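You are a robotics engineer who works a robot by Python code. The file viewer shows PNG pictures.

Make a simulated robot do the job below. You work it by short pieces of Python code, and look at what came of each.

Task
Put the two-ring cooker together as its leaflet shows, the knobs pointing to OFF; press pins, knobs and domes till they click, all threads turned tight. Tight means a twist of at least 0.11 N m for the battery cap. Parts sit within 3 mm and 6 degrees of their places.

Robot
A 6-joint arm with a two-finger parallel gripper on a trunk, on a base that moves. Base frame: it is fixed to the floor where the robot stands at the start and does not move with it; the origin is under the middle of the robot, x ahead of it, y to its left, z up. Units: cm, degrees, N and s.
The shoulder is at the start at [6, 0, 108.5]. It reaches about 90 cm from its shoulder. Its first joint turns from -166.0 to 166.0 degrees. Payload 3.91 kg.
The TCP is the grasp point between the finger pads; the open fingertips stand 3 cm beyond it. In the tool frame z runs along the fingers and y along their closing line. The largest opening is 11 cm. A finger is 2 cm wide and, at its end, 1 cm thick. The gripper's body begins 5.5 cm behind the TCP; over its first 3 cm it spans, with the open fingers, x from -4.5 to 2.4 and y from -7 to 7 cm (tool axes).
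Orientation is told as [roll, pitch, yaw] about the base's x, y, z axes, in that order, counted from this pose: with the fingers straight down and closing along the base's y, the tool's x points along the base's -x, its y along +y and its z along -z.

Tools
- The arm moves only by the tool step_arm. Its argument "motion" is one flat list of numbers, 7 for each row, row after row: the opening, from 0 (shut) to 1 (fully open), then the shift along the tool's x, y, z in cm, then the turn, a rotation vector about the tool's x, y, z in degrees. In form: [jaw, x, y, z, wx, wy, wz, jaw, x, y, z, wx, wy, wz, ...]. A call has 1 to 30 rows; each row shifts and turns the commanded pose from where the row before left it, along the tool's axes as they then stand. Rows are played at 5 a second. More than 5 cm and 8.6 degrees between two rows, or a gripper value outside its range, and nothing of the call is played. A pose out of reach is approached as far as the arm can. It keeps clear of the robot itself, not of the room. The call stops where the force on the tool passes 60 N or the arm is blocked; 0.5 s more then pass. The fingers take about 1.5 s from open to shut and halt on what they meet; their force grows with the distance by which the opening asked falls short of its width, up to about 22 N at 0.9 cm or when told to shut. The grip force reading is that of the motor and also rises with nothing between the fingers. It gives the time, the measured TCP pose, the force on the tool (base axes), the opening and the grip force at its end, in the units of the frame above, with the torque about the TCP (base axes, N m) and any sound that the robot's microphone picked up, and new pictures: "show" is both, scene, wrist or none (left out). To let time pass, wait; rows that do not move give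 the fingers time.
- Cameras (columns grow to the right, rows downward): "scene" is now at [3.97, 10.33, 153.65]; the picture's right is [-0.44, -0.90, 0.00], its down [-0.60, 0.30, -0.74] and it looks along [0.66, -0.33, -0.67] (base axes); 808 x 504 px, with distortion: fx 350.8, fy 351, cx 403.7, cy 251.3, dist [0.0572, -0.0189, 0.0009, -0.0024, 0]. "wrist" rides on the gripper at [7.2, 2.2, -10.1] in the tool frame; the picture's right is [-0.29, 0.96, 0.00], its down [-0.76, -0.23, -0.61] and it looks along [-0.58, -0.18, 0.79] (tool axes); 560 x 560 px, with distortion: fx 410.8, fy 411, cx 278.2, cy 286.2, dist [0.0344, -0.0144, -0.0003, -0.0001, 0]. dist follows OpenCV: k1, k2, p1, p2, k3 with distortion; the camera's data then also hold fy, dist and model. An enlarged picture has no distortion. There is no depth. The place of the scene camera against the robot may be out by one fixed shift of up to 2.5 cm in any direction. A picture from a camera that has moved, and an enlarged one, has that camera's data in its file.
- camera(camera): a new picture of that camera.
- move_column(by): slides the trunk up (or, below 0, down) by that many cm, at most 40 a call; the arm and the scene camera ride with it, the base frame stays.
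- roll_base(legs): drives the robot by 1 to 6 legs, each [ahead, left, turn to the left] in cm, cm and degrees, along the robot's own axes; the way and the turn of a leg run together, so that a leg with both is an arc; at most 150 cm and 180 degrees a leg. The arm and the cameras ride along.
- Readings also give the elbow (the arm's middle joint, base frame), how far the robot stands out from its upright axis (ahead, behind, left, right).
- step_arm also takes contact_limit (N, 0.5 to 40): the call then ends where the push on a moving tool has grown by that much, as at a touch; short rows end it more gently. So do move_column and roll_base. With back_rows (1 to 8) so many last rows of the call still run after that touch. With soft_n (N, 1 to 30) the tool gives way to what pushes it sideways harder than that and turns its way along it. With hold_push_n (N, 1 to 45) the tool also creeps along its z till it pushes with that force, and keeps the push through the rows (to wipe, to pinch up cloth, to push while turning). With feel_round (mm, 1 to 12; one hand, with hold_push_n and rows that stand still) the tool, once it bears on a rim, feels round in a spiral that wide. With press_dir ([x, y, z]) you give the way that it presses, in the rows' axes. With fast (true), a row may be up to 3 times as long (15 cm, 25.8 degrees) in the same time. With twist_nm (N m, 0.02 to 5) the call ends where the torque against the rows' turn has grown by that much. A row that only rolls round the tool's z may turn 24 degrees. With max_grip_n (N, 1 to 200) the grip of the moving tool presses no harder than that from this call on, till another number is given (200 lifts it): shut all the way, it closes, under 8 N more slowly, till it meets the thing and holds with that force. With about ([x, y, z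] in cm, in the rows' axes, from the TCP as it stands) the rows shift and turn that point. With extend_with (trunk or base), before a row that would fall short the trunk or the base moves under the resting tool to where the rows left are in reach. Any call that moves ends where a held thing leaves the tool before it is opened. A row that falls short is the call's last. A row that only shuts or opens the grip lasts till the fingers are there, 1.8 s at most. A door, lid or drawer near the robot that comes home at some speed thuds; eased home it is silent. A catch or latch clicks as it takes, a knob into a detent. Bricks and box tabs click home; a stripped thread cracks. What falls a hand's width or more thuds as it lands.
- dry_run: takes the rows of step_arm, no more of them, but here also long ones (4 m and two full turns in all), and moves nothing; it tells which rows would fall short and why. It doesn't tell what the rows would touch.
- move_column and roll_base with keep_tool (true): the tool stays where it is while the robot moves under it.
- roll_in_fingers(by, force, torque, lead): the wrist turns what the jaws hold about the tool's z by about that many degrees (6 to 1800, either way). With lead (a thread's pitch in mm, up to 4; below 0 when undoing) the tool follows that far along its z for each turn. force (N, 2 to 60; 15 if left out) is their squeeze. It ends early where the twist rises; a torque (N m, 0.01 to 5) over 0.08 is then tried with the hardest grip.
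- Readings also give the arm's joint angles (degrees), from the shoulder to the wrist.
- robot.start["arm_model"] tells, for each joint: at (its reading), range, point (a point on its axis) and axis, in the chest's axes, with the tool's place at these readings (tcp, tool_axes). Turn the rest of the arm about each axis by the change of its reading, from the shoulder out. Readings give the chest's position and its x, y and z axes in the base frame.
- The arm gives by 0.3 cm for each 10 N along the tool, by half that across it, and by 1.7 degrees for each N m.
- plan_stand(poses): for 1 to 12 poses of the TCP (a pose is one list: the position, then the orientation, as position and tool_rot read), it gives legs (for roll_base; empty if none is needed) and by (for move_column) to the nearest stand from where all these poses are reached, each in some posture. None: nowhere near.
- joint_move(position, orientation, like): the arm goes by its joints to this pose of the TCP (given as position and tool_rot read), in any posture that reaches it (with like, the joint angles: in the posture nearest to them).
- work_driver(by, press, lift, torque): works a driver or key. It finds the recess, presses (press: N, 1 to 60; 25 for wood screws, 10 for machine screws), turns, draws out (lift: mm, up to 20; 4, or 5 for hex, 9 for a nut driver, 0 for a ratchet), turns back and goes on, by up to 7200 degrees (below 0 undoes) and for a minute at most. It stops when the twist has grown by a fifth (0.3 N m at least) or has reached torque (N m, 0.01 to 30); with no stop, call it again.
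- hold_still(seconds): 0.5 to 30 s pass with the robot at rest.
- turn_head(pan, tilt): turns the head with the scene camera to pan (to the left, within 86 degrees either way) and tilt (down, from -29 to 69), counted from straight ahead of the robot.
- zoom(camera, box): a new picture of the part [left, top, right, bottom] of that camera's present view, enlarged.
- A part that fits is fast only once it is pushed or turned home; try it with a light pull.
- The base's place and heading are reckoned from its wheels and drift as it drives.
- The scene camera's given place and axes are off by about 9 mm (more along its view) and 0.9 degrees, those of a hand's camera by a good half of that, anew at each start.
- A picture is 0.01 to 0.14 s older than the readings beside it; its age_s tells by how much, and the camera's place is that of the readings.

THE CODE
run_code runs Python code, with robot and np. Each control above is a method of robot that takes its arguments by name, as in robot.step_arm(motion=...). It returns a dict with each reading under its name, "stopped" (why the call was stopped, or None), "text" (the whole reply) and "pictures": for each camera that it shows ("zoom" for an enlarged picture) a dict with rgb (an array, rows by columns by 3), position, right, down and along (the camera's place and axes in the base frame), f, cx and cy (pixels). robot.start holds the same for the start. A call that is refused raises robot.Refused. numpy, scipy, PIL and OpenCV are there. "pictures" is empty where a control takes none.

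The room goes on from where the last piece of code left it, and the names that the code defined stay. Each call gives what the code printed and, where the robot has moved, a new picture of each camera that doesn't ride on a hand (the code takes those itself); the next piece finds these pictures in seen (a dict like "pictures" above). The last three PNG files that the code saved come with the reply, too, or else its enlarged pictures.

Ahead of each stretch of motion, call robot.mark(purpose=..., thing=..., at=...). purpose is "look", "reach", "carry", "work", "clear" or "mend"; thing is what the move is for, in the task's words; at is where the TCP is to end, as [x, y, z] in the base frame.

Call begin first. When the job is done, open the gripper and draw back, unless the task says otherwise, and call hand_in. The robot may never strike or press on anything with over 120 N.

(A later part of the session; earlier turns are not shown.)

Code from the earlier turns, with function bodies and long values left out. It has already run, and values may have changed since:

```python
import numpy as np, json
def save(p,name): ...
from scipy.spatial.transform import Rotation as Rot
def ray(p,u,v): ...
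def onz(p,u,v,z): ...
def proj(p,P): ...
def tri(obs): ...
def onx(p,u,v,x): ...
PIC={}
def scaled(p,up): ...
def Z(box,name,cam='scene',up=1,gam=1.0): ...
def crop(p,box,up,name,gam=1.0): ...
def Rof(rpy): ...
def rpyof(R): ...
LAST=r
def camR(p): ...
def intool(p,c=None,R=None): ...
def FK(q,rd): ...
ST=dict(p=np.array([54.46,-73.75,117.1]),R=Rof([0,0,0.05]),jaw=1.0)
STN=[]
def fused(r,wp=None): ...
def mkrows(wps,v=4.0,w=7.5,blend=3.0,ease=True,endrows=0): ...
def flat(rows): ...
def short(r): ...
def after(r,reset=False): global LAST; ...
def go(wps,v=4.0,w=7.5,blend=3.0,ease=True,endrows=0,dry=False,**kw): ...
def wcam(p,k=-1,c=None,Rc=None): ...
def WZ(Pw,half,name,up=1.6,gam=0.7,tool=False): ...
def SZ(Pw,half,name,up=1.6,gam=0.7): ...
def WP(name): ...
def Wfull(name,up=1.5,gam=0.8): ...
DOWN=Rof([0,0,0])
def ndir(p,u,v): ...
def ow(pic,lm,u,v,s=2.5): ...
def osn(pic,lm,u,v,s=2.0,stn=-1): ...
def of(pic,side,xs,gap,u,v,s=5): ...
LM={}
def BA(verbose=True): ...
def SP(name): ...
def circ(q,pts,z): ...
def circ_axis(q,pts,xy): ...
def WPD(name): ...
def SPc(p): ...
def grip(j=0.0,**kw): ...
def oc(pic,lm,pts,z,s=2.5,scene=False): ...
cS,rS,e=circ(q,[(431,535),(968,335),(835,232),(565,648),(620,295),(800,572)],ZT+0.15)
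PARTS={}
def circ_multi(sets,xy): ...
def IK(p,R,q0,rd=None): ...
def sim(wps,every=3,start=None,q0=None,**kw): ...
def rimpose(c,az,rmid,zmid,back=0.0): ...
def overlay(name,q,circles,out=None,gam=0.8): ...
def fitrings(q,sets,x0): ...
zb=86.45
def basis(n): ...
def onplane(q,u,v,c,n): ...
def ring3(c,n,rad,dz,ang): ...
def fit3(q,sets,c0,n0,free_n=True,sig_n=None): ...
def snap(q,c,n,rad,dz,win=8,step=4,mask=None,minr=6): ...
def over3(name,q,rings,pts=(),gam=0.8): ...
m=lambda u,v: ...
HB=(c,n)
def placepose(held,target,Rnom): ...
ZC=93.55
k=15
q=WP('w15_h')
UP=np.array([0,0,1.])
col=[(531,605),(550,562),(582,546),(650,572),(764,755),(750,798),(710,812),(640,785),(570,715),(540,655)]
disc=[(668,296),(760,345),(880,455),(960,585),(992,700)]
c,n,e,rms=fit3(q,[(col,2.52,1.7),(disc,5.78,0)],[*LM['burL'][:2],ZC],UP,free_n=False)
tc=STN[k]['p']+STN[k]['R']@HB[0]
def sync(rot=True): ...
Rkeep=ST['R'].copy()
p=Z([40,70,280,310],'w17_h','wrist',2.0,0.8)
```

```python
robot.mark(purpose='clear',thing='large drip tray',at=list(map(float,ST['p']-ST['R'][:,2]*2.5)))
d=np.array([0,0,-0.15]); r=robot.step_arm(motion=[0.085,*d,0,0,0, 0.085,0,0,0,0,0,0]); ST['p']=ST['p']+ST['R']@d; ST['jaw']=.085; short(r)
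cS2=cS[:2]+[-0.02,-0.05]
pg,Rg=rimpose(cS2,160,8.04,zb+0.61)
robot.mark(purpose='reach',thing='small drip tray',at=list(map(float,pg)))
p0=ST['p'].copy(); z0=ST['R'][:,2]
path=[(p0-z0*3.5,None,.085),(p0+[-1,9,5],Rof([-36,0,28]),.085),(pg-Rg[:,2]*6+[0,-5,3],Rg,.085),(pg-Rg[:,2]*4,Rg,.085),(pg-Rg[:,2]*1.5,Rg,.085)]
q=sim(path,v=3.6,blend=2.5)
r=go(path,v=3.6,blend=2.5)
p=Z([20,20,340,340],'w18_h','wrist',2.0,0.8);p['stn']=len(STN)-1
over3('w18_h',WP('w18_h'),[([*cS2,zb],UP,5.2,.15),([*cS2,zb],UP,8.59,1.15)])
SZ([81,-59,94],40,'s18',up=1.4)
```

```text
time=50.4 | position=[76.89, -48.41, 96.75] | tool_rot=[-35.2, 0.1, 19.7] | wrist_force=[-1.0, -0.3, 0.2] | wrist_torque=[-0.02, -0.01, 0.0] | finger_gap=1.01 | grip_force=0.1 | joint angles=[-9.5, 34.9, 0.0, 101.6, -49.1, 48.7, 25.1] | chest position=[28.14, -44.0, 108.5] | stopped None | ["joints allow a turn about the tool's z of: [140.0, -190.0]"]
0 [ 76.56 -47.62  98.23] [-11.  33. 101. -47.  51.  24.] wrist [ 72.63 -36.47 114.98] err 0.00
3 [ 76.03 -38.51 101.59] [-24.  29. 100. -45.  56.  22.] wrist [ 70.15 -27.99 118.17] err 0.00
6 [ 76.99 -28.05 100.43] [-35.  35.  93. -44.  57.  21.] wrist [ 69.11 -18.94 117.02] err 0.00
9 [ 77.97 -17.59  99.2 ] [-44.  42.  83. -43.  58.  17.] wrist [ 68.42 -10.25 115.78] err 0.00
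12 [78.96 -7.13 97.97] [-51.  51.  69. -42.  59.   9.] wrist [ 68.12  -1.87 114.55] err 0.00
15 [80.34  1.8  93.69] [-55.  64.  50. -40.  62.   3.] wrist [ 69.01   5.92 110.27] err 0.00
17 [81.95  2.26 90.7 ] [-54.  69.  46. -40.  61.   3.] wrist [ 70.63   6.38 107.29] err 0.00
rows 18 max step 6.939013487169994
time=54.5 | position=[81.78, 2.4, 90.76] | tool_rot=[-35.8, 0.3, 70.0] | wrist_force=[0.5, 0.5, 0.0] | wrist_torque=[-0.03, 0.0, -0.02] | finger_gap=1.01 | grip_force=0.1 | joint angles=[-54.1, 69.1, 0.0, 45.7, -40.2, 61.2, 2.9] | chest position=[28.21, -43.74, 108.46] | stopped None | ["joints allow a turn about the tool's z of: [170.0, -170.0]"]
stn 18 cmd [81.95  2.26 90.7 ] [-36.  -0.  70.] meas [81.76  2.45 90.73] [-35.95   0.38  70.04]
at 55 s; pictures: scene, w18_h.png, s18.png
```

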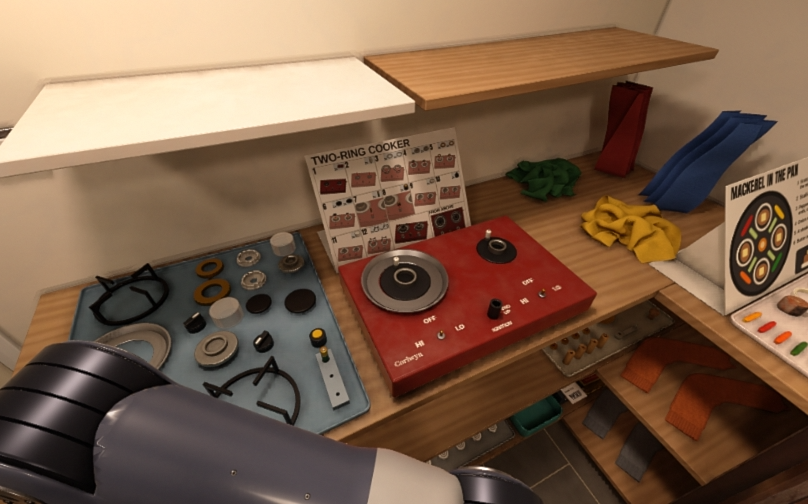

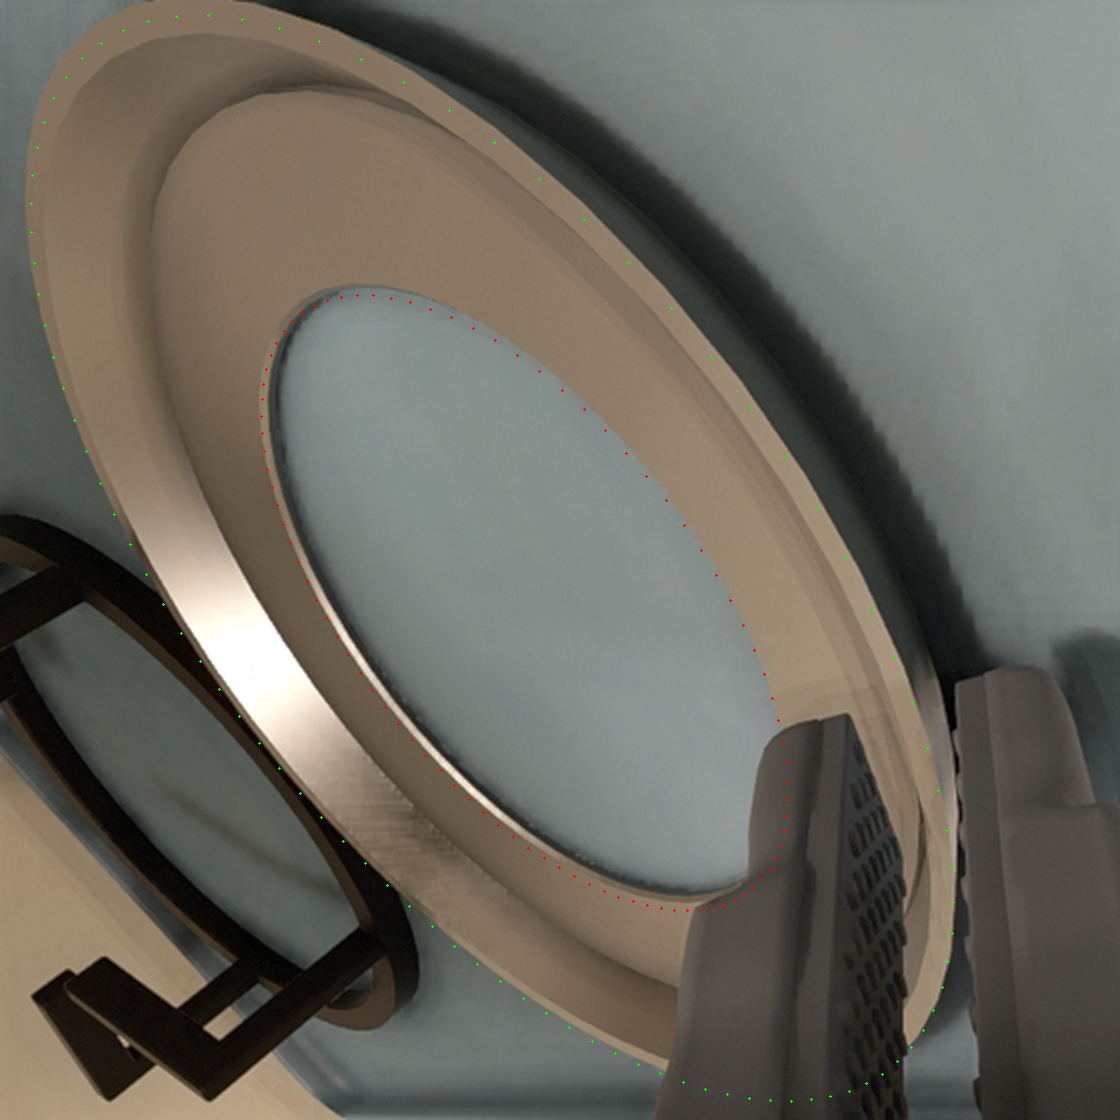

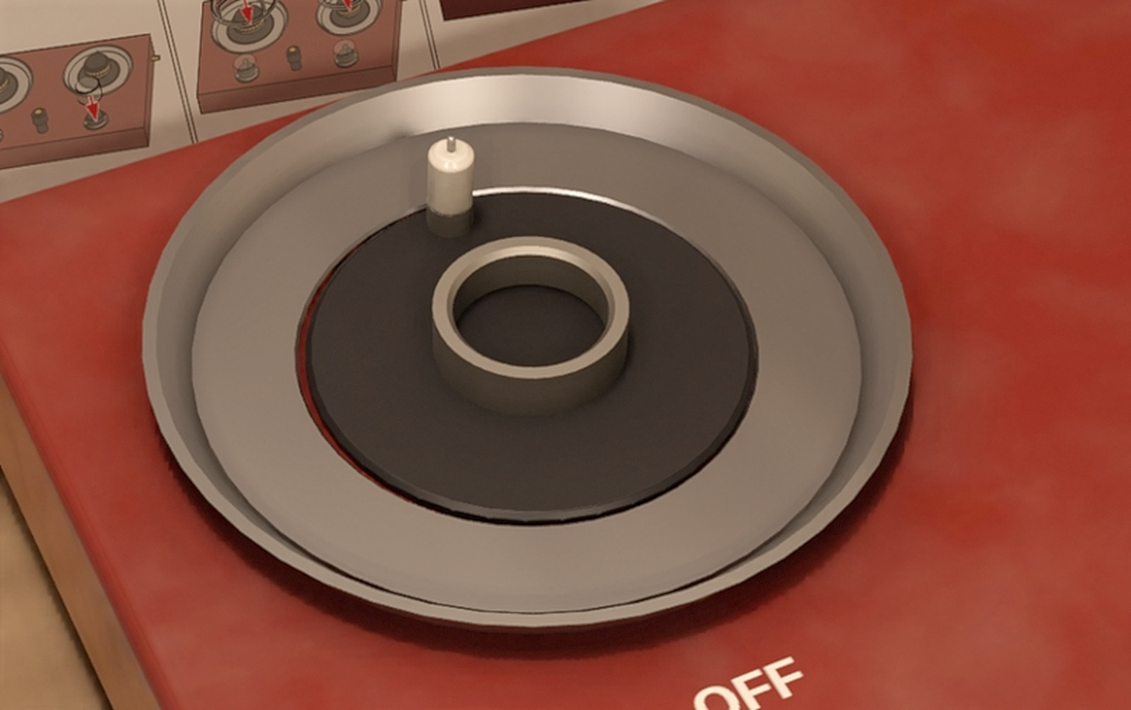

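```python
q=SPc(PIC['s18'])
print('tray L',circ(q,[(142,345),(913,350),(530,66),(530,627),(260,545),(800,545),(270,135),(790,145)],ZC+1.15),'collar',circ(q,[(432,305),(630,308),(530,237),(532,378)],95.25))
q=WP('w18_h')
hole=[(260,410),(285,320),(355,284),(460,312),(570,390),(680,510),(750,630),(700,902),(600,882),(490,815),(380,700),(300,560)]
rim=[(25,190),(50,70),(290,15),(420,78),(590,212),(745,385),(860,570),(925,720),(955,850),(940,1000),(65,390),(165,600),(300,790),(450,935),(600,1037)]
c,n,e,rms=fit3(q,[(hole,5.2,.15),(rim,8.59,1.15)],[*cS2,zb],UP,sig_n=0.3);print(c,n,e,rms)
m=lambda u,v: not(u>680 and v>700)
h=snap(q,c,n,5.2,.15,win=5,mask=m); ri=snap(q,c,n,8.59,1.15,win=5,mask=m)
c,n,e,rms=fit3(q,[(h,5.2,.15),(ri,8.59,1.15)],c,UP,sig_n=0.3);print(c,n,e,rms,len(h),len(ri))
X=np.array([onz(q,u,v,c[2]+1.15) for u,v in [(860,570),(900,660),(925,720),(945,790),(955,850)]]);print((X-STN[-1]['p'])@STN[-1]['R'])
cS3=c
```

```text
tray L (array([ 80.99, -58.86,  94.7 ]), np.float64(9.799643888133527), np.float64(0.025833409443263733)) collar (array([ 80.94, -58.93,  95.25]), np.float64(2.5024227992516694), np.float64(0.01541769669577242))
[91.86 -1.49 86.44] [0. 0. 1.] 0.15270397794884527 0.05039116484290059
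[91.87 -1.51 86.45] [0. 0. 1.] 0.09230472480848029 0.022760345951834484 68 55
[[ 2.04 -0.14  3.99]
 [ 0.96 -0.03  3.9 ]
 [ 0.19  0.03  3.85]
 [-0.78 -0.01  3.87]
 [-1.68 -0.14  3.96]]
at 55 s; pictures: none, as the robot has not moved
```

```python
sync(); Rkeep=ST['R'].copy()
r=go([(ST['p']+Rkeep@np.array([0,-0.06,0.7]),None,.085),(ST['p']+Rkeep@np.array([0,-0.06,1.7]),None,.085)],v=0.17,ease=False,blend=0.01,contact_limit=2.5); ST['R']=Rkeep
WZ([0,0,3.],70,'w19_z',tool=True)
q=WP('w19_z'); print('rim now in tool',(np.r_[cS3[:2]+8.59*np.array([np.cos(np.radians(160)),np.sin(np.radians(160))]),cS3[2]+1.15]-STN[-1]['p'])@STN[-1]['R'])
```

```text
time=57.1 | position=[82.53, 2.24, 89.79] | tool_rot=[-35.8, 0.3, 70.1] | wrist_force=[0.1, 0.1, 0.2] | wrist_torque=[0.0, 0.0, -0.02] | finger_gap=1.01 | grip_force=0.0 | joint angles=[-53.4, 70.4, 0.0, 45.0, -40.4, 60.3, 2.7] | chest position=[28.21, -43.74, 108.46] | stopped stopped in row 10: the force on the tool changed by as much as was asked; the commanded pose now lies on the row's line, as far along as the tool got | ["joints allow a turn about the tool's z of: [170.0, -170.0]", "stopped in row 10: the force on the tool changed by as much as was asked; the commanded pose now lies on the row's line, as far along as the tool got"]
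stn 19 cmd [82.5   2.22 89.8 ] [-35.86   0.3   70.01] meas [82.5   2.22 89.8 ] [-35.86   0.3   70.01]
rim now in tool [0.3  0.09 2.66]
at 57 s; pictures: scene, w19_z.png
```

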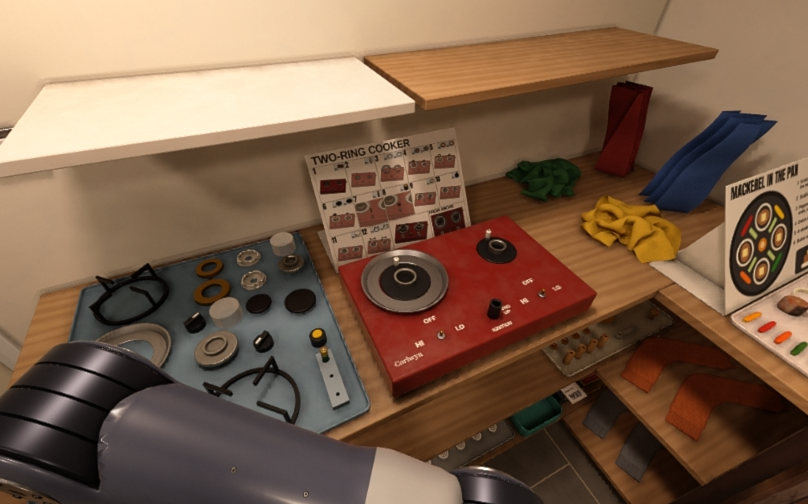

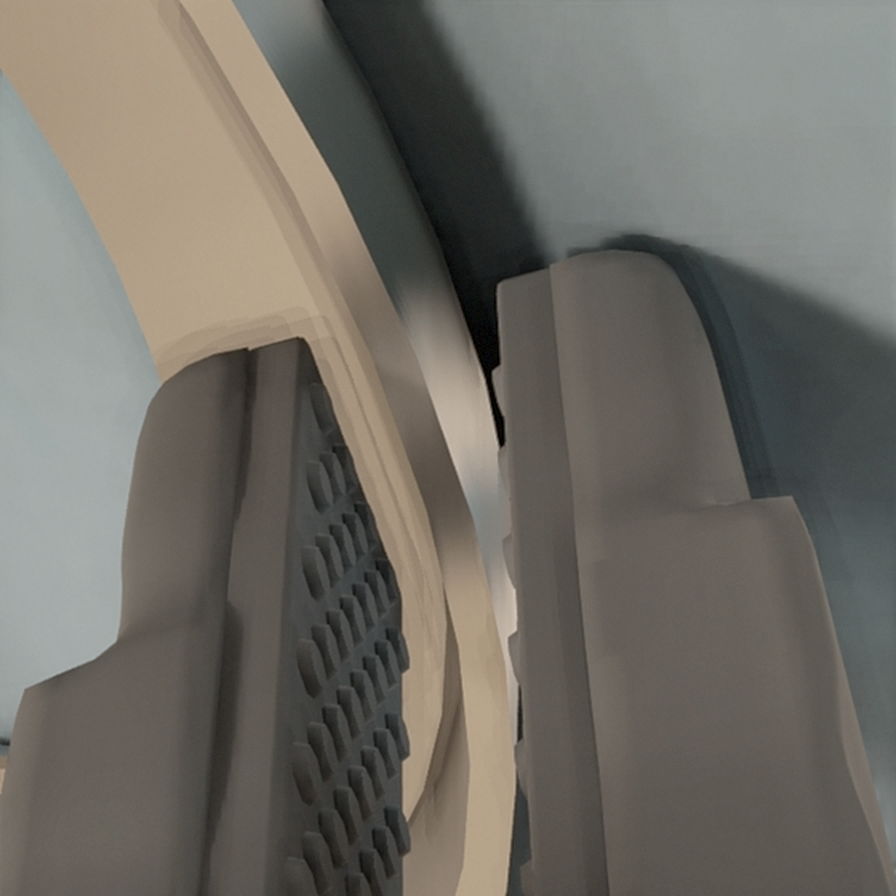

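```python
R_=ST['R']; d=np.array([0,-0.06,0.34])
r=robot.step_arm(motion=[0.085,*d,0,0,0, 0.085,0,0,0,0,0,0, 0,0,0,0,0,0,0]); ST['p']=ST['p']+R_@d; ST['jaw']=0; short(r); after(r)
p=Z([0,20,320,340],'w20_h','wrist',2.0,0.8);p['stn']=len(STN)-1
q=intool(p); s=STN[-1]
c=s['R'].T@(cS3-s['p']); n=s['R'].T@UP; print(c,n)
m=lambda u,v: not(u>760 and v>660)
for win in (22,14,8,5):
    h=snap(q,c,n,5.2,.15,win=win,mask=m); ri=snap(q,c,n,8.59,1.15,win=win,mask=m)
    c,n,e,rms=fit3(q,[(h,5.2,.15),(ri,8.59,1.15)],c,n);print(c,n,e,rms,len(h),len(ri))
over3('w20_h',q,[(c,n,5.2,0.15),(c,n,8.59,1.15)])
```

```text
time=58.0 | position=[82.68, 1.97, 89.67] | tool_rot=[-35.8, 0.3, 70.1] | wrist_force=[0.0, -0.2, 4.5] | wrist_torque=[-0.07, 0.02, -0.04] | finger_gap=0.3 | grip_force=22.3 | joint angles=[-53.2, 70.6, 0.0, 44.7, -40.3, 60.2, 2.4] | chest position=[28.19, -43.76, 108.47] | stopped None | ['mean force: [-2.29, 0.24, 3.57]', "joints allow a turn about the tool's z of: [170.0, -170.0]"]
stn 20 cmd [82.74  2.14 89.56] [-35.95   0.38  70.04] meas [82.69  2.03 89.59] [-35.84   0.33  70.04]
[ 0.18 -6.14  8.31] [ 0.01 -0.59 -0.81]
[ 0.   -6.27  8.34] [ 0.02 -0.58 -0.82] 0.40554917136767443 0.16277084449916338 49 54
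[-0.09 -6.28  8.39] [ 0.01 -0.58 -0.82] 0.39795465937008956 0.14569332668177187 51 55
[-0.14 -6.27  8.38] [ 0.01 -0.57 -0.82] 0.4093589780948772 0.14950048791890574 47 54
[-0.15 -6.24  8.34] [ 0.   -0.58 -0.82] 0.1303239117962427 0.05564655716188938 45 45
at 58 s; pictures: scene, w20_h.png
```

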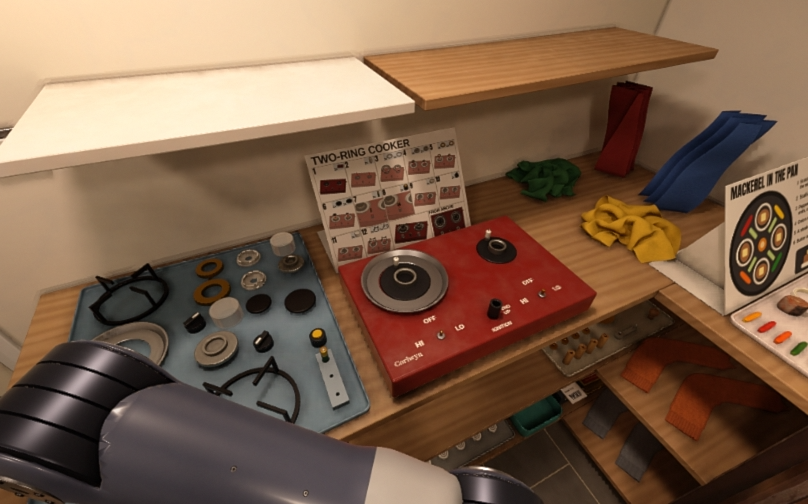

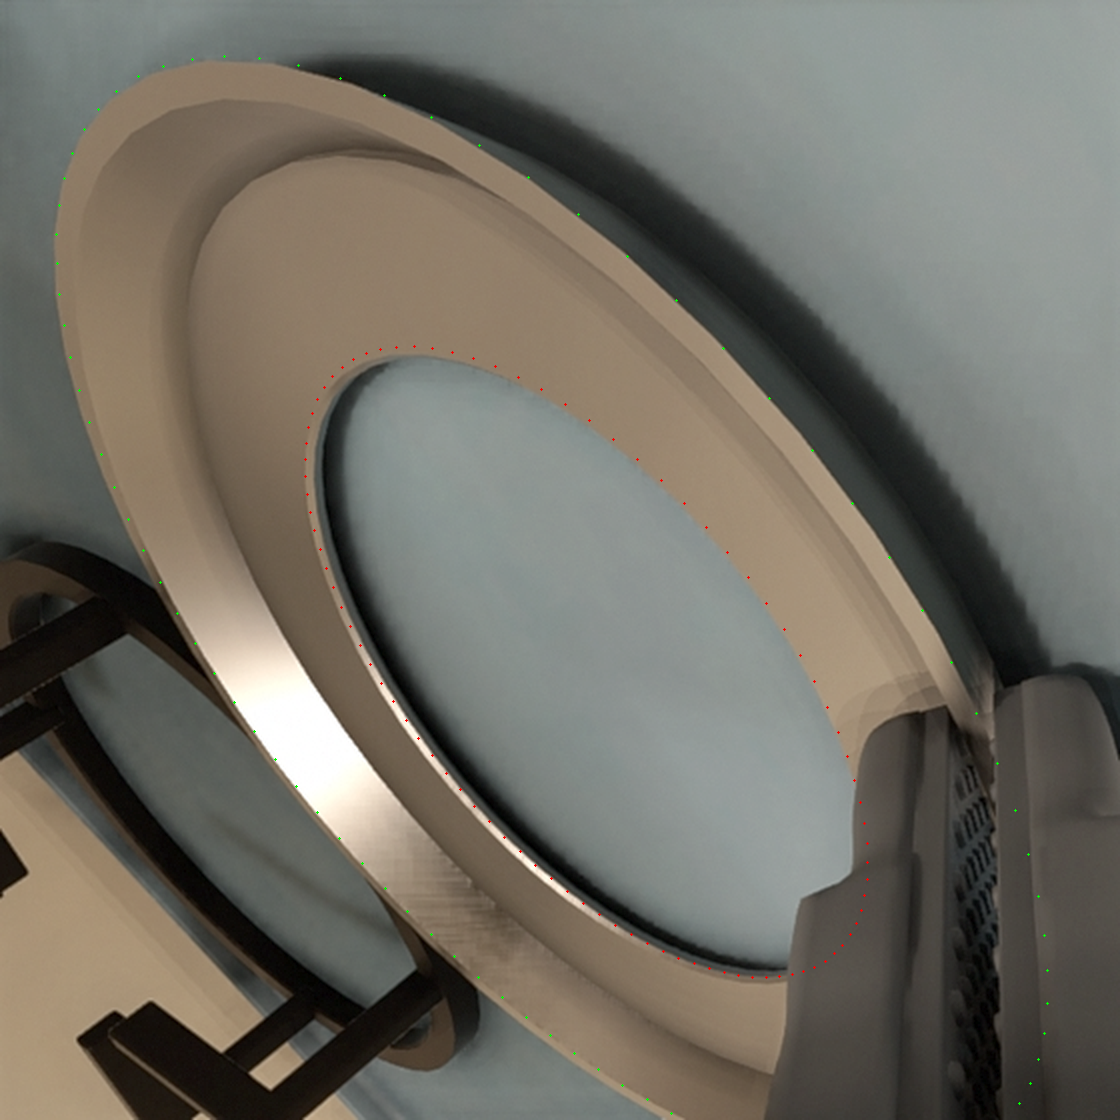

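```python
HS=(c,n)
pp,Rp=placepose(HS,[*LM['burR'][:2],ZC],Rof([-36,0,5])); print(pp,rpyof(Rp))
robot.mark(purpose='carry',thing='small drip tray',at=list(map(float,pp)))
p0=ST['p'].copy()
path=[(p0+[0,0,4],None,0),(p0+[-3,-8,12],Rof([-36,0,62]),0),([77,-30,103.5],Rof([-36,0,38]),0),(pp+[-0.5,5,6.6],Rp,0),(pp+[0,0,4.4],Rp,0)]
q=sim(path,v=3.6,blend=4,every=5)
r=go(path,v=3.6,blend=4)
p=Z([0,20,320,340],'w21_h','wrist',2.0,0.8);p['stn']=len(STN)-1
```

```text
[ 79.48 -74.51  96.78] [-35.11   0.12   5.  ]
0 [82.74  2.14 91.37] [-53.  69.  45. -40.  61.   1.] wrist [ 71.46   6.35 107.97] err 0.00
5 [ 79.3   -9.68 101.87] [-49.  46.  69. -40.  64.   9.] wrist [ 69.06  -3.33 118.45] err 0.00
10 [ 77.3  -27.62 103.3 ] [-35.  32.  91. -42.  61.  18.] wrist [ 69.49 -18.44 119.88] err 0.00
15 [ 77.79 -45.69 103.45] [-13.  27.  98. -44.  55.  14.] wrist [ 72.75 -34.85 120.11] err 0.00
20 [ 78.7  -63.77 103.4 ] [ 11.  32.  91. -43.  52.   5.] wrist [ 76.7  -52.11 120.14] err 0.00
24 [ 79.48 -74.51 101.18] [ 23.  40.  82. -42.  49.  -2.] wrist [ 78.49 -62.76 117.95] err 0.00
rows 25 max step 6.00187959527301
time=64.1 | position=[79.81, -74.81, 100.67] | tool_rot=[-34.8, 0.1, 5.0] | wrist_force=[0.1, -0.2, -1.9] | wrist_torque=[0.09, 0.01, 0.0] | finger_gap=0.25 | grip_force=22.4 | joint angles=[23.3, 40.9, 0.0, 81.2, -42.3, 48.4, -2.0] | chest position=[28.2, -43.98, 108.41] | stopped None | ["joints allow a turn about the tool's z of: [170.0, -170.0]"]
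stn 21 cmd [ 79.48 -74.51 101.18] [-35.11   0.12   5.  ] meas [ 79.78 -74.68 100.67] [-34.81   0.11   5.  ]
at 64 s; pictures: scene, w21_h.png
```

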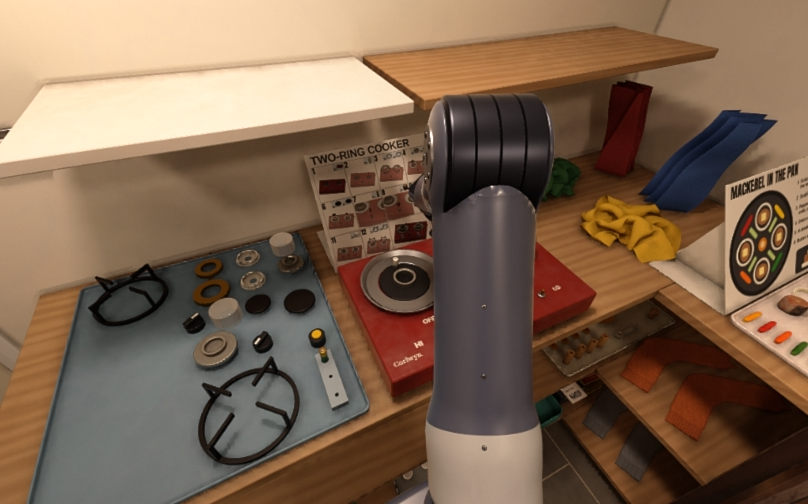

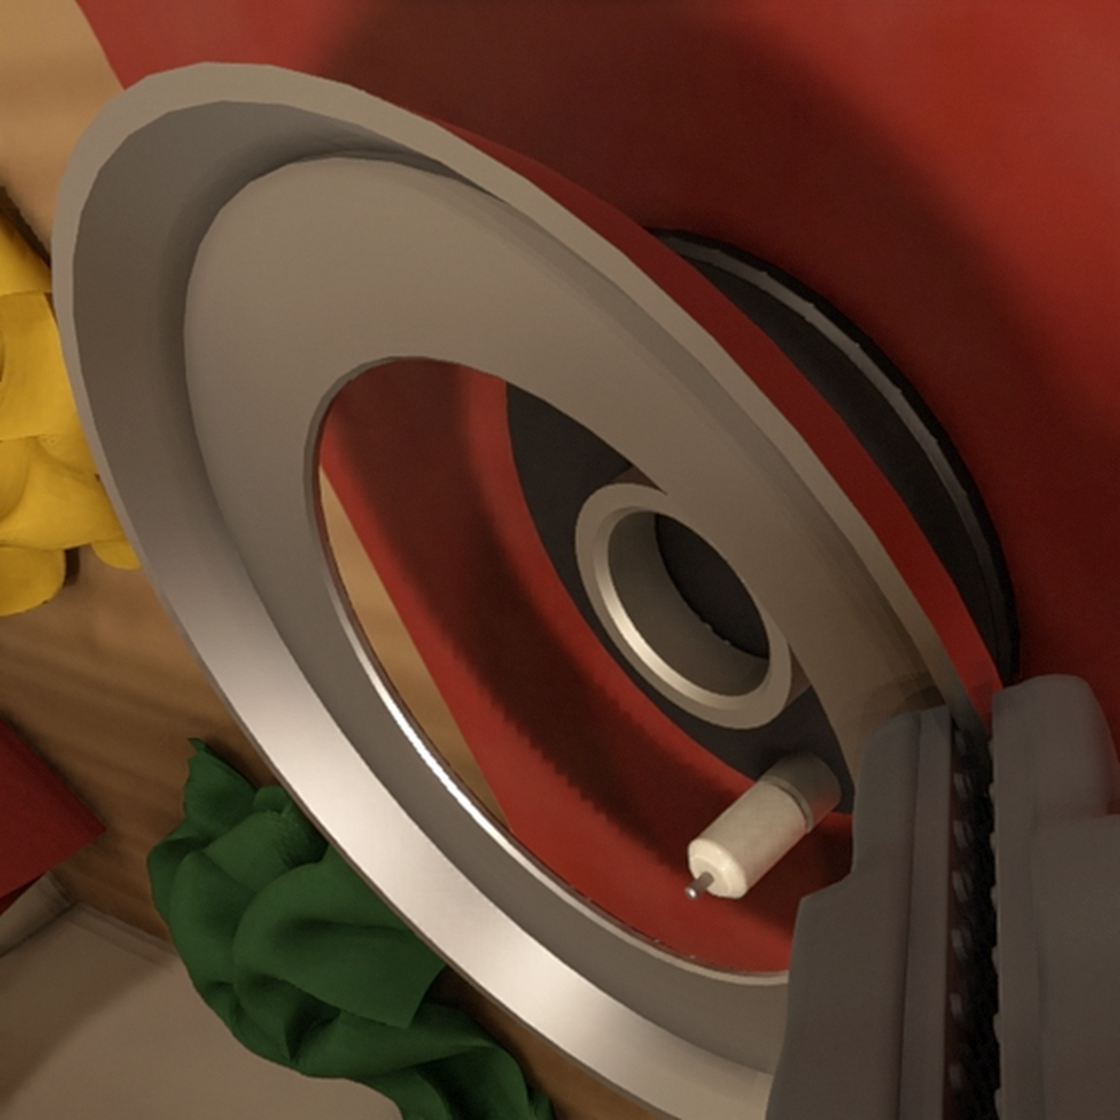

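```python
E=np.eye(3)
E=E@STN[11]['cmd'][1]@STN[12]['R'].T
E=E@STN[15]['cmd'][1]@STN[15]['R'].T
E=E@STN[18]['cmd'][1]@STN[18]['R'].T
print('E',np.degrees(Rot.from_matrix(E).as_rotvec()))
disp=STN[21]['cmd'][0]-STN[20]['cmd'][0]; print('pred err',E@disp-disp,'seen',STN[21]['p']-STN[21]['cmd'][0])
print('true cmd R',rpyof(E@ST['R']),'meas',rpyof(STN[21]['R']))
k=21; q=intool(PIC['w21_h'])
hole=[(306,460),(330,385),(400,356),(480,370),(570,415),(680,505),(770,625),(830,730),(760,983),(650,950),(520,860),(420,745),(345,610)]
rim=[(52,250),(75,145),(205,62),(330,80),(480,152),(640,272),(780,418),(900,580),(950,665),(95,460),(170,610),(290,795),(440,950),(600,1080)]
c,n,e,rms=fit3(q,[(hole,5.2,.15),(rim,8.59,1.15)],*HS);print(c,n,e,rms)
m=lambda u,v: not(u>760 and v>660)
h=snap(q,c,n,5.2,.15,win=4,mask=m); ri=snap(q,c,n,8.59,1.15,win=4,mask=m)
c,n,e,rms=fit3(q,[(h,5.2,.15),(ri,8.59,1.15)],c,n);print(c,n,e,rms,len(h),len(ri)); HS=(c,n)
q=WP('w21_h')
col=[(576,545),(592,500),(625,483),(665,493),(791,675),(778,712),(740,729),(680,708),(620,650),(588,595)]
print(circ(q,col,95.25))
disc=[(660,228),(740,250),(840,320),(940,435),(1000,550),(1020,640)]
print(circ_axis(q,disc,circ(q,col,95.25)[0][:2]))
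tc=STN[k]['p']+STN[k]['R']@HS[0]; print('tray',tc,STN[k]['R']@HS[1])
```

```text
E [ 0.32 -0.02  0.13]
pred err [ 0.17 -0.07 -0.43] seen [ 0.29 -0.18 -0.52]
true cmd R [-34.8    0.07   5.13] meas [-34.81   0.11   5.  ]
[-0.2  -6.25  8.22] [ 0.   -0.57 -0.82] 0.2375723261462035 0.07195889362122859
[-0.18 -6.2   8.12] [-0.   -0.58 -0.82] 0.19153339137644476 0.0694653886226501 56 45
(array([ 80.59, -84.37,  95.25]), np.float64(2.0889417340947194), np.float64(0.03765469672566324))
(array([93.71,  5.1 ]), np.float64(0.03159153948241755))
tray [ 80.8  -84.35  97.54] [ 0.01 -0.01  1.  ]
at 64 s; pictures: none, as the robot has not moved
```

```python
ST['R']=E@ST['R']; sync(False)
def after(r,reset=False):
    global LAST
    LAST=r
    wp=robot.camera(camera='wrist')['pictures']['wrist']
    p,R,ps=fused(r,wp)
    if reset: ST['p']=p.copy()
    STN.append(dict(p=p,R=R,cmd=(ST['p'].copy(),ST['R'].copy()),r={k:v for k,v in r.items() if k!='pictures'},wp=wp,ps=ps))
    print('stn',len(STN)-1,'cmd',ST['p'],rpyof(ST['R']),'meas',p,rpyof(R))
    return wp
def short(r):
    ks=['time','wrist_force','wrist_torque','finger_gap','grip_force','joint angles']
    known=set(ks+['position','tool_rot','chest position','elbow','trunk travel left (down, up)','robot x, y, heading','stands out','chest axes','head pan, tilt',"joints allow a turn about the tool's z of"])
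    extra=[l for l in r['text'].split('\n') if l.split(':')[0] not in known]
    print(' | '.join(f"{k}={r[k]}" for k in ks if k in r),'| chest z',r['chest position'][2],'|',extra)
r=go([(ST['p']+[-0.25,0.05,-0.6],None,0),(ST['p']+[-0.25,0.05,-3.45],None,0)],v=1.2,blend=0.4)
p=Z([60,100,280,320],'w22_h','wrist',2.0,0.8);p['stn']=len(STN)-1
```

```text
time=65.4 | wrist_force=[-0.2, 0.6, -1.2] | wrist_torque=[0.08, 0.03, -0.01] | finger_gap=0.25 | grip_force=22.5 | joint angles=[23.3, 44.0, 0.0, 83.1, -45.6, 44.8, 2.8] | chest z 108.41 | []
stn 22 cmd [ 79.53 -74.63  97.22] [-34.8    0.07   5.13] meas [ 79.37 -74.58  97.14] [-34.87   0.1    5.02]
at 65 s; pictures: scene, w22_h.png
```

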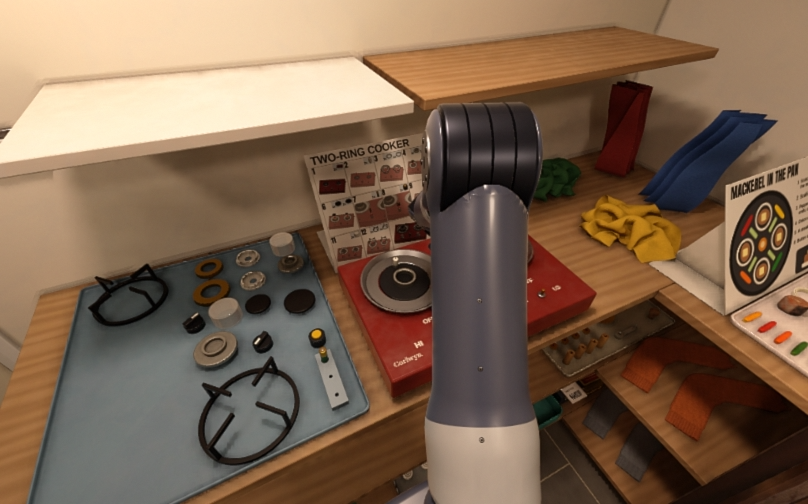

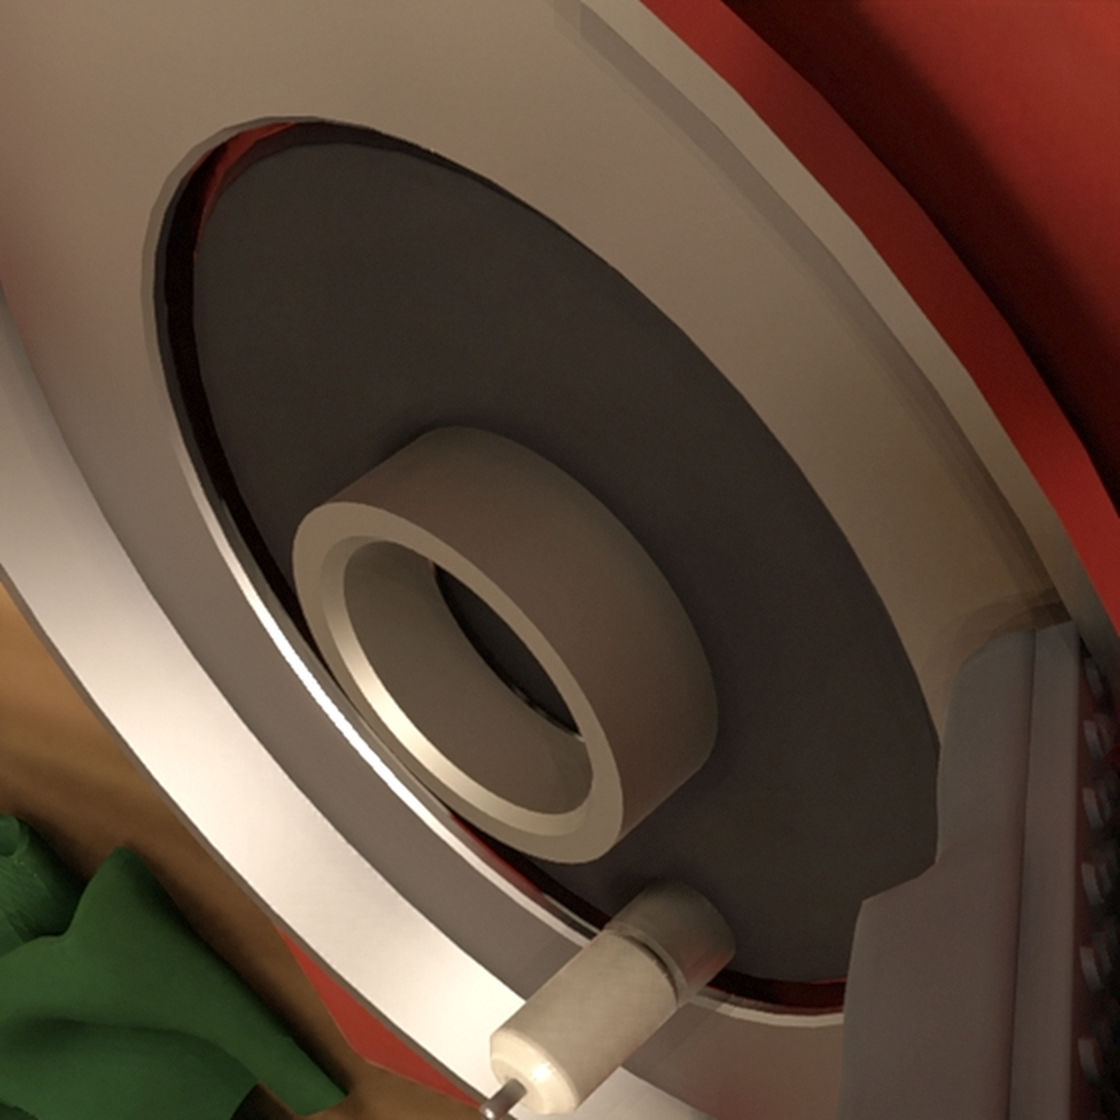

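```python
k=22;q=WP('w22_h'); s=STN[k]
tc=s['p']+s['R']@HS[0]; nn=s['R']@HS[1]; print('tray by hand pose',tc)
hole=[(141,285),(165,185),(225,128),(280,116),(400,137),(540,208),(680,325),(800,470),(885,620),(935,730),(800,1027),(730,1015),(520,905),(390,790),(270,640),(185,470)]
for zz in (tc[2]+0.15,tc[2]+0.3): print('hole',circ(q,hole,zz))
col=[(293,570),(305,520),(345,502),(430,527),(520,600),(590,700),(623,800),(610,848),(572,864),(490,835),(410,765),(330,670)]
c,rad,e=circ(q,col,95.25); print('collar',c,rad,e)
print('collar foot',circ_axis(q,[(450,427),(520,446),(610,520),(690,625),(717,710)],c[:2]))
print('disc',circ_axis(q,[(194,280),(215,200),(290,143),(380,148),(215,430),(270,555),(560,885),(800,982)],c[:2]))
WZ([84.6,-84.4,94.7],35,'w22_pin')
```

```text
tray by hand pose [ 80.4  -84.25  94.03]
hole (array([ 80.43, -84.32,  94.18]), np.float64(5.2015236747444025), np.float64(0.0853624915705069))
hole (array([ 80.29, -84.08,  94.33]), np.float64(5.1267041861151155), np.float64(0.08413462482249301))
collar [ 80.37 -84.26  95.25] 2.090667295697241 0.07164787557459684
collar foot (array([93.97,  2.13]), np.float64(0.037567928864565836))
disc (array([93.89,  4.79]), np.float64(0.027209109509290563))
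at 65 s; pictures: w22_pin.png
```

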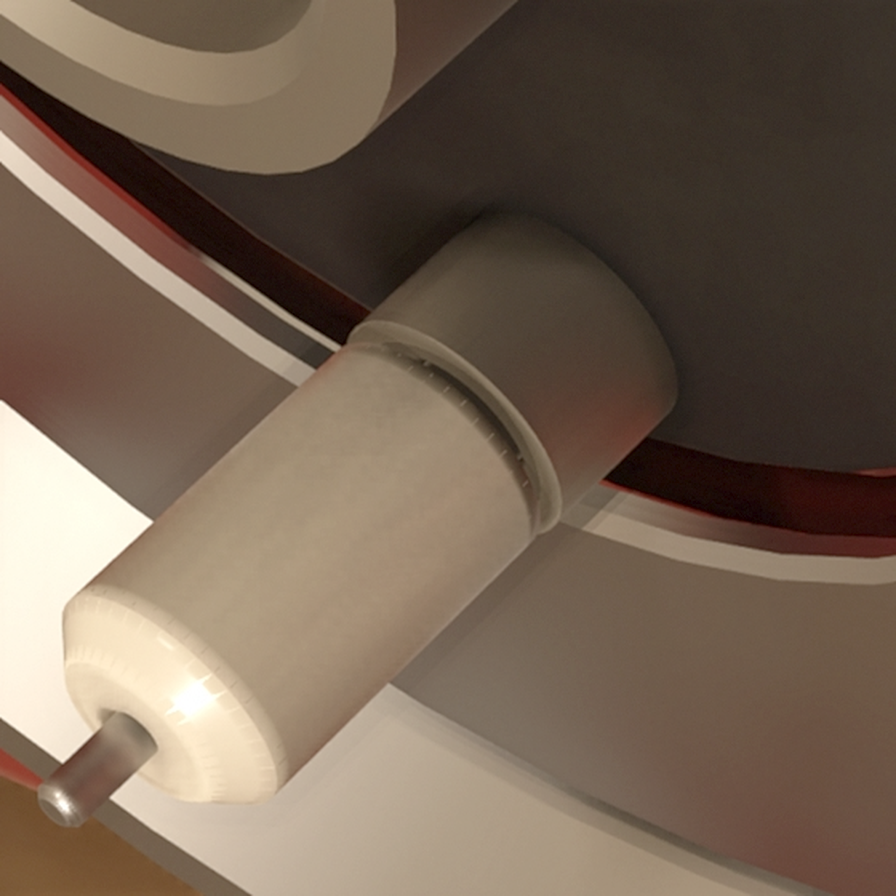

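```python
r=go([(ST['p']+[-0.03,0.03,-0.75],None,0)],v=0.15,ease=False,contact_limit=2.5)
p=Z([60,100,280,320],'w23_h','wrist',1.6,0.8);p['stn']=len(STN)-1
```

```text
time=67.2 | wrist_force=[0.0, 0.1, 0.1] | wrist_torque=[0.07, 0.0, 0.01] | finger_gap=0.25 | grip_force=21.6 | joint angles=[23.2, 44.4, 0.0, 83.2, -46.0, 44.4, 3.4] | chest z 108.41 | ["stopped in row 6: the force on the tool changed by as much as was asked; the commanded pose now lies on the row's line, as far along as the tool got"]
stn 23 cmd [ 79.44 -74.6   96.79] [-34.8    0.07   5.13] meas [ 79.44 -74.6   96.79] [-34.86   0.09   5.  ]
at 67 s; pictures: scene, w23_h.png
```

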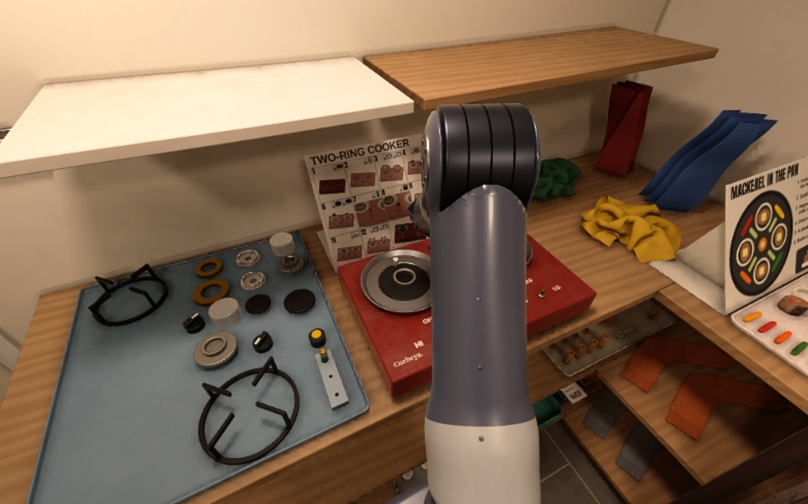

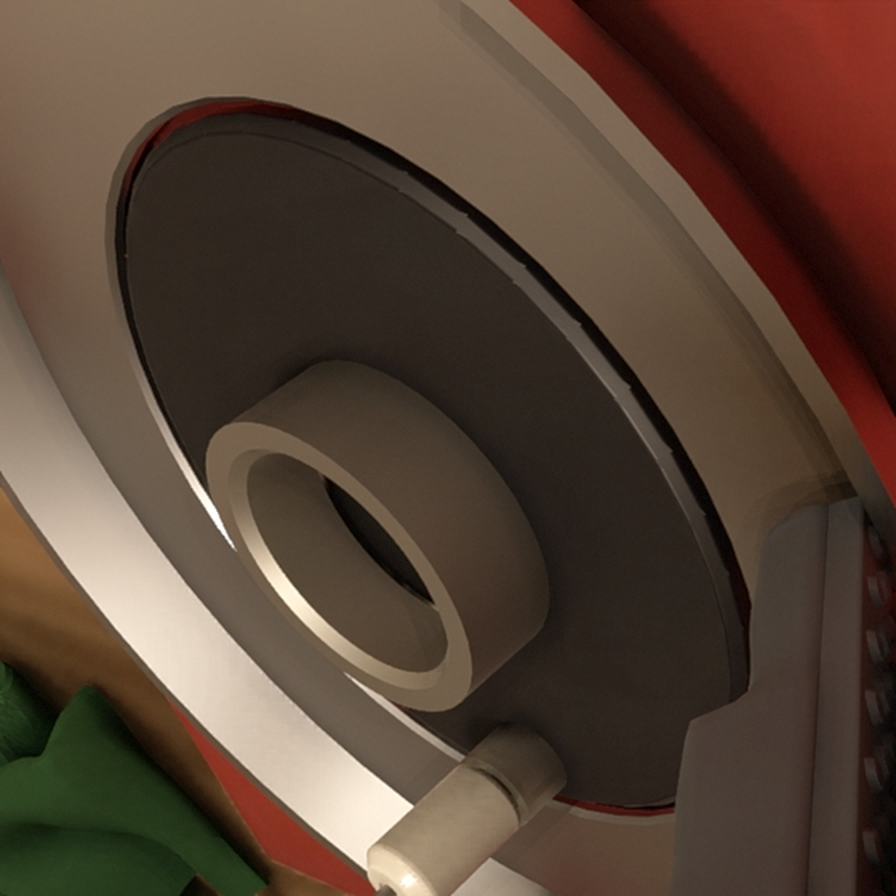

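```python
robot.mark(purpose='clear',thing='small drip tray',at=list(map(float,ST['p']-ST['R'][:,2]*3)))
d=np.array([0,0,-0.15]); r=robot.step_arm(motion=[0.085,*d,0,0,0, 0.085,0,0,0,0,0,0]); ST['p']=ST['p']+ST['R']@d; ST['jaw']=.085
b=PARTS['baseB']
robot.mark(purpose='reach',thing='large burner base',at=[b[0],b[1],90.35])
p0=ST['p'].copy(); z0=ST['R'][:,2]
path=[(p0-z0*3,None,.085),(p0+[-1.5,8,7],Rof([-29,0,4]),.15),([81,-36,102.5],Rof([-3,0,0]),.75),([b[0],b[1],97.5],DOWN,.86),([b[0],b[1],90.35],DOWN,.86)]
r=go(path,v=3.6,blend=3)
WZ([0,0,2.5],150,'w24',tool=True,up=2.0,gam=0.8)
SZ([80.5,-84.4,94],32,'s24',up=1.3)
```

```text
time=73.2 | wrist_force=[0.1, 1.4, 0.4] | wrist_torque=[-0.04, 0.02, -0.03] | finger_gap=9.43 | grip_force=0.1 | joint angles=[-26.2, 59.3, 0.0, 59.4, 0.1, 61.2, 26.4] | chest z 108.6 | []
stn 24 cmd [ 86.03 -18.31  90.35] [0. 0. 0.] meas [ 86.13 -18.15  90.3 ] [-0.    0.01 -0.24]
at 73 s; pictures: scene, w24.png, s24.png
```

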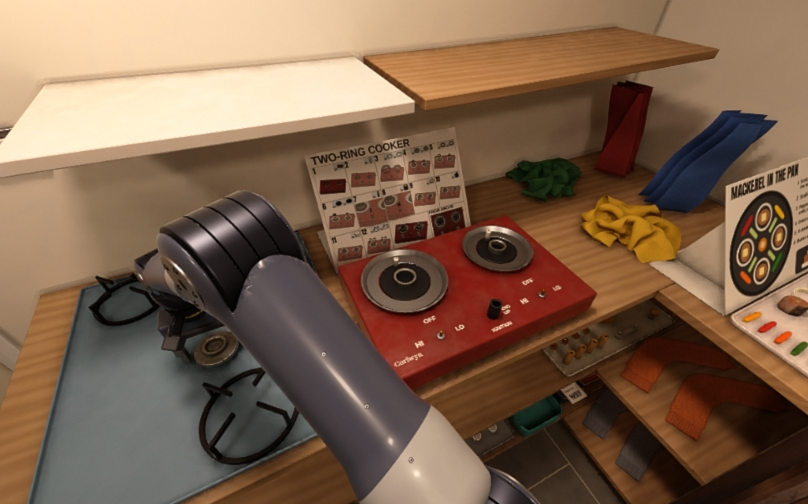

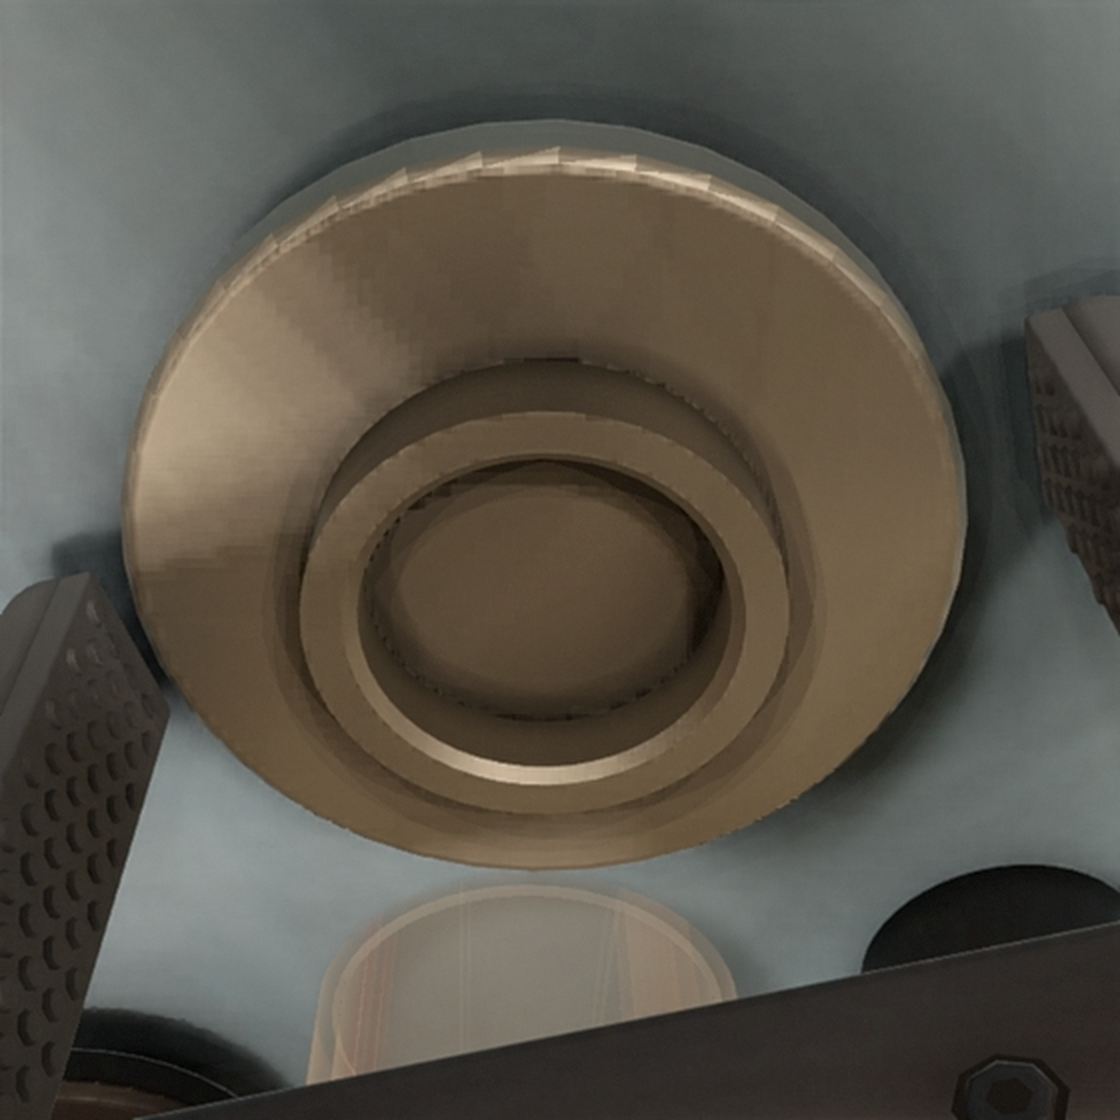

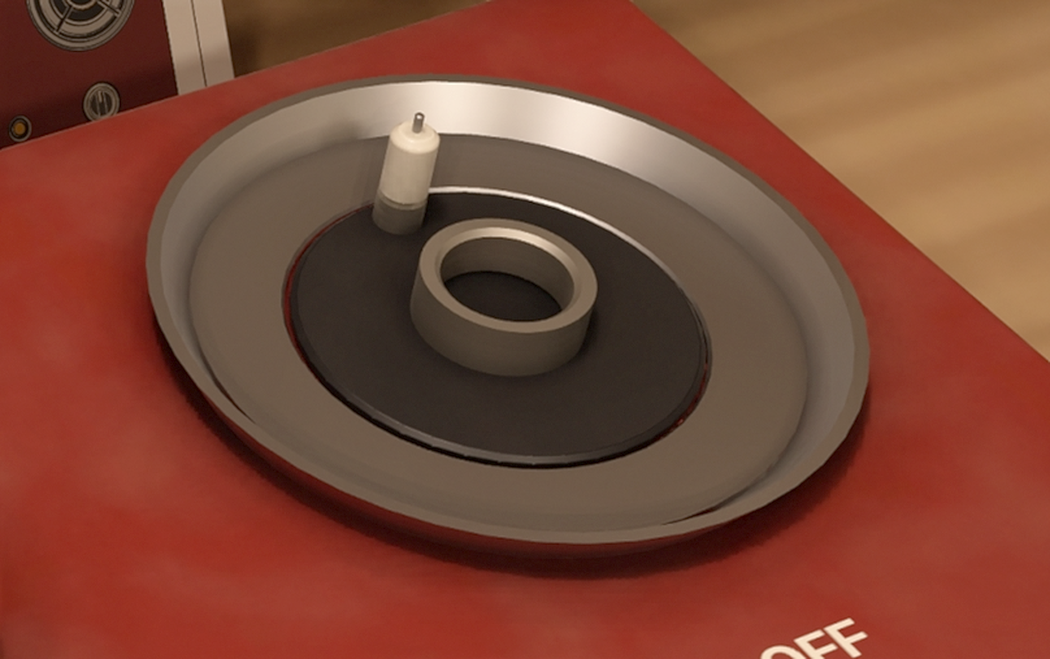

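```python
q=WP('w24'); s=STN[-1]
neck=[(300,615),(790,605),(545,411),(545,815),(370,470),(720,470),(375,760),(715,755)]
for z in (89.0,89.25,89.5): print(circ(q,neck,z))
c,rad,e=circ(q,neck,89.25)
print('neck foot',circ_axis(q,[(550,358),(440,382),(670,388),(345,460),(755,465)],c[:2]))
print('flange top far',circ_axis(q,[(540,870),(350,830),(760,825),(200,720),(900,705)],c[:2]),'flange top near',circ_axis(q,[(558,148),(408,170),(710,176),(272,235),(840,248)],c[:2]))
print('flange bottom',circ_axis(q,[(560,119),(400,143),(720,152),(270,212),(845,235)],c[:2]))
print('bore',circ_axis(q,[(359,612),(731,605),(545,765),(545,461)],c[:2]))
qs=SP('s1_mid2'); u,v=proj(qs,circ(qs,[(229,555),(433,505),(365,447),(297,611)],89.2)[0])[0]; u2,v2=proj(q,c)[0]
print('tri',tri([(qs,u,v),(q,u2,v2)]), 'scene r',circ(qs,[(229,555),(433,505),(365,447),(297,611)],89.2))
print('in tool',s['R'].T@(c-s['p']))
```

```text
(array([ 86.12, -18.33,  89.  ]), np.float64(2.2868737616834163), np.float64(0.012280899444695237))
(array([ 85.95, -18.28,  89.25]), np.float64(2.2384928639125223), np.float64(0.012021085829122313))
(array([ 85.78, -18.23,  89.5 ]), np.float64(2.1901119661403157), np.float64(0.01176127221192802))
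neck foot (array([88.3 ,  2.25]), np.float64(0.037979407183353686))
flange top far (array([88.18,  4.06]), np.float64(0.07448745208832808)) flange top near (array([88.3 ,  4.07]), np.float64(0.01186786551890151))
flange bottom (array([87.44,  4.05]), np.float64(0.010959260588225384))
bore (array([89.12,  1.71]), np.float64(0.01695238337554117))
tri (array([ 85.99, -18.29,  89.16]), [0.02, 0.02]) scene r (array([ 85.93, -18.3 ,  89.2 ]), np.float64(2.208511611731556), np.float64(0.00432602296443152))
in tool [ 0.18 -0.14  1.05]
at 73 s; pictures: none, as the robot has not moved
```

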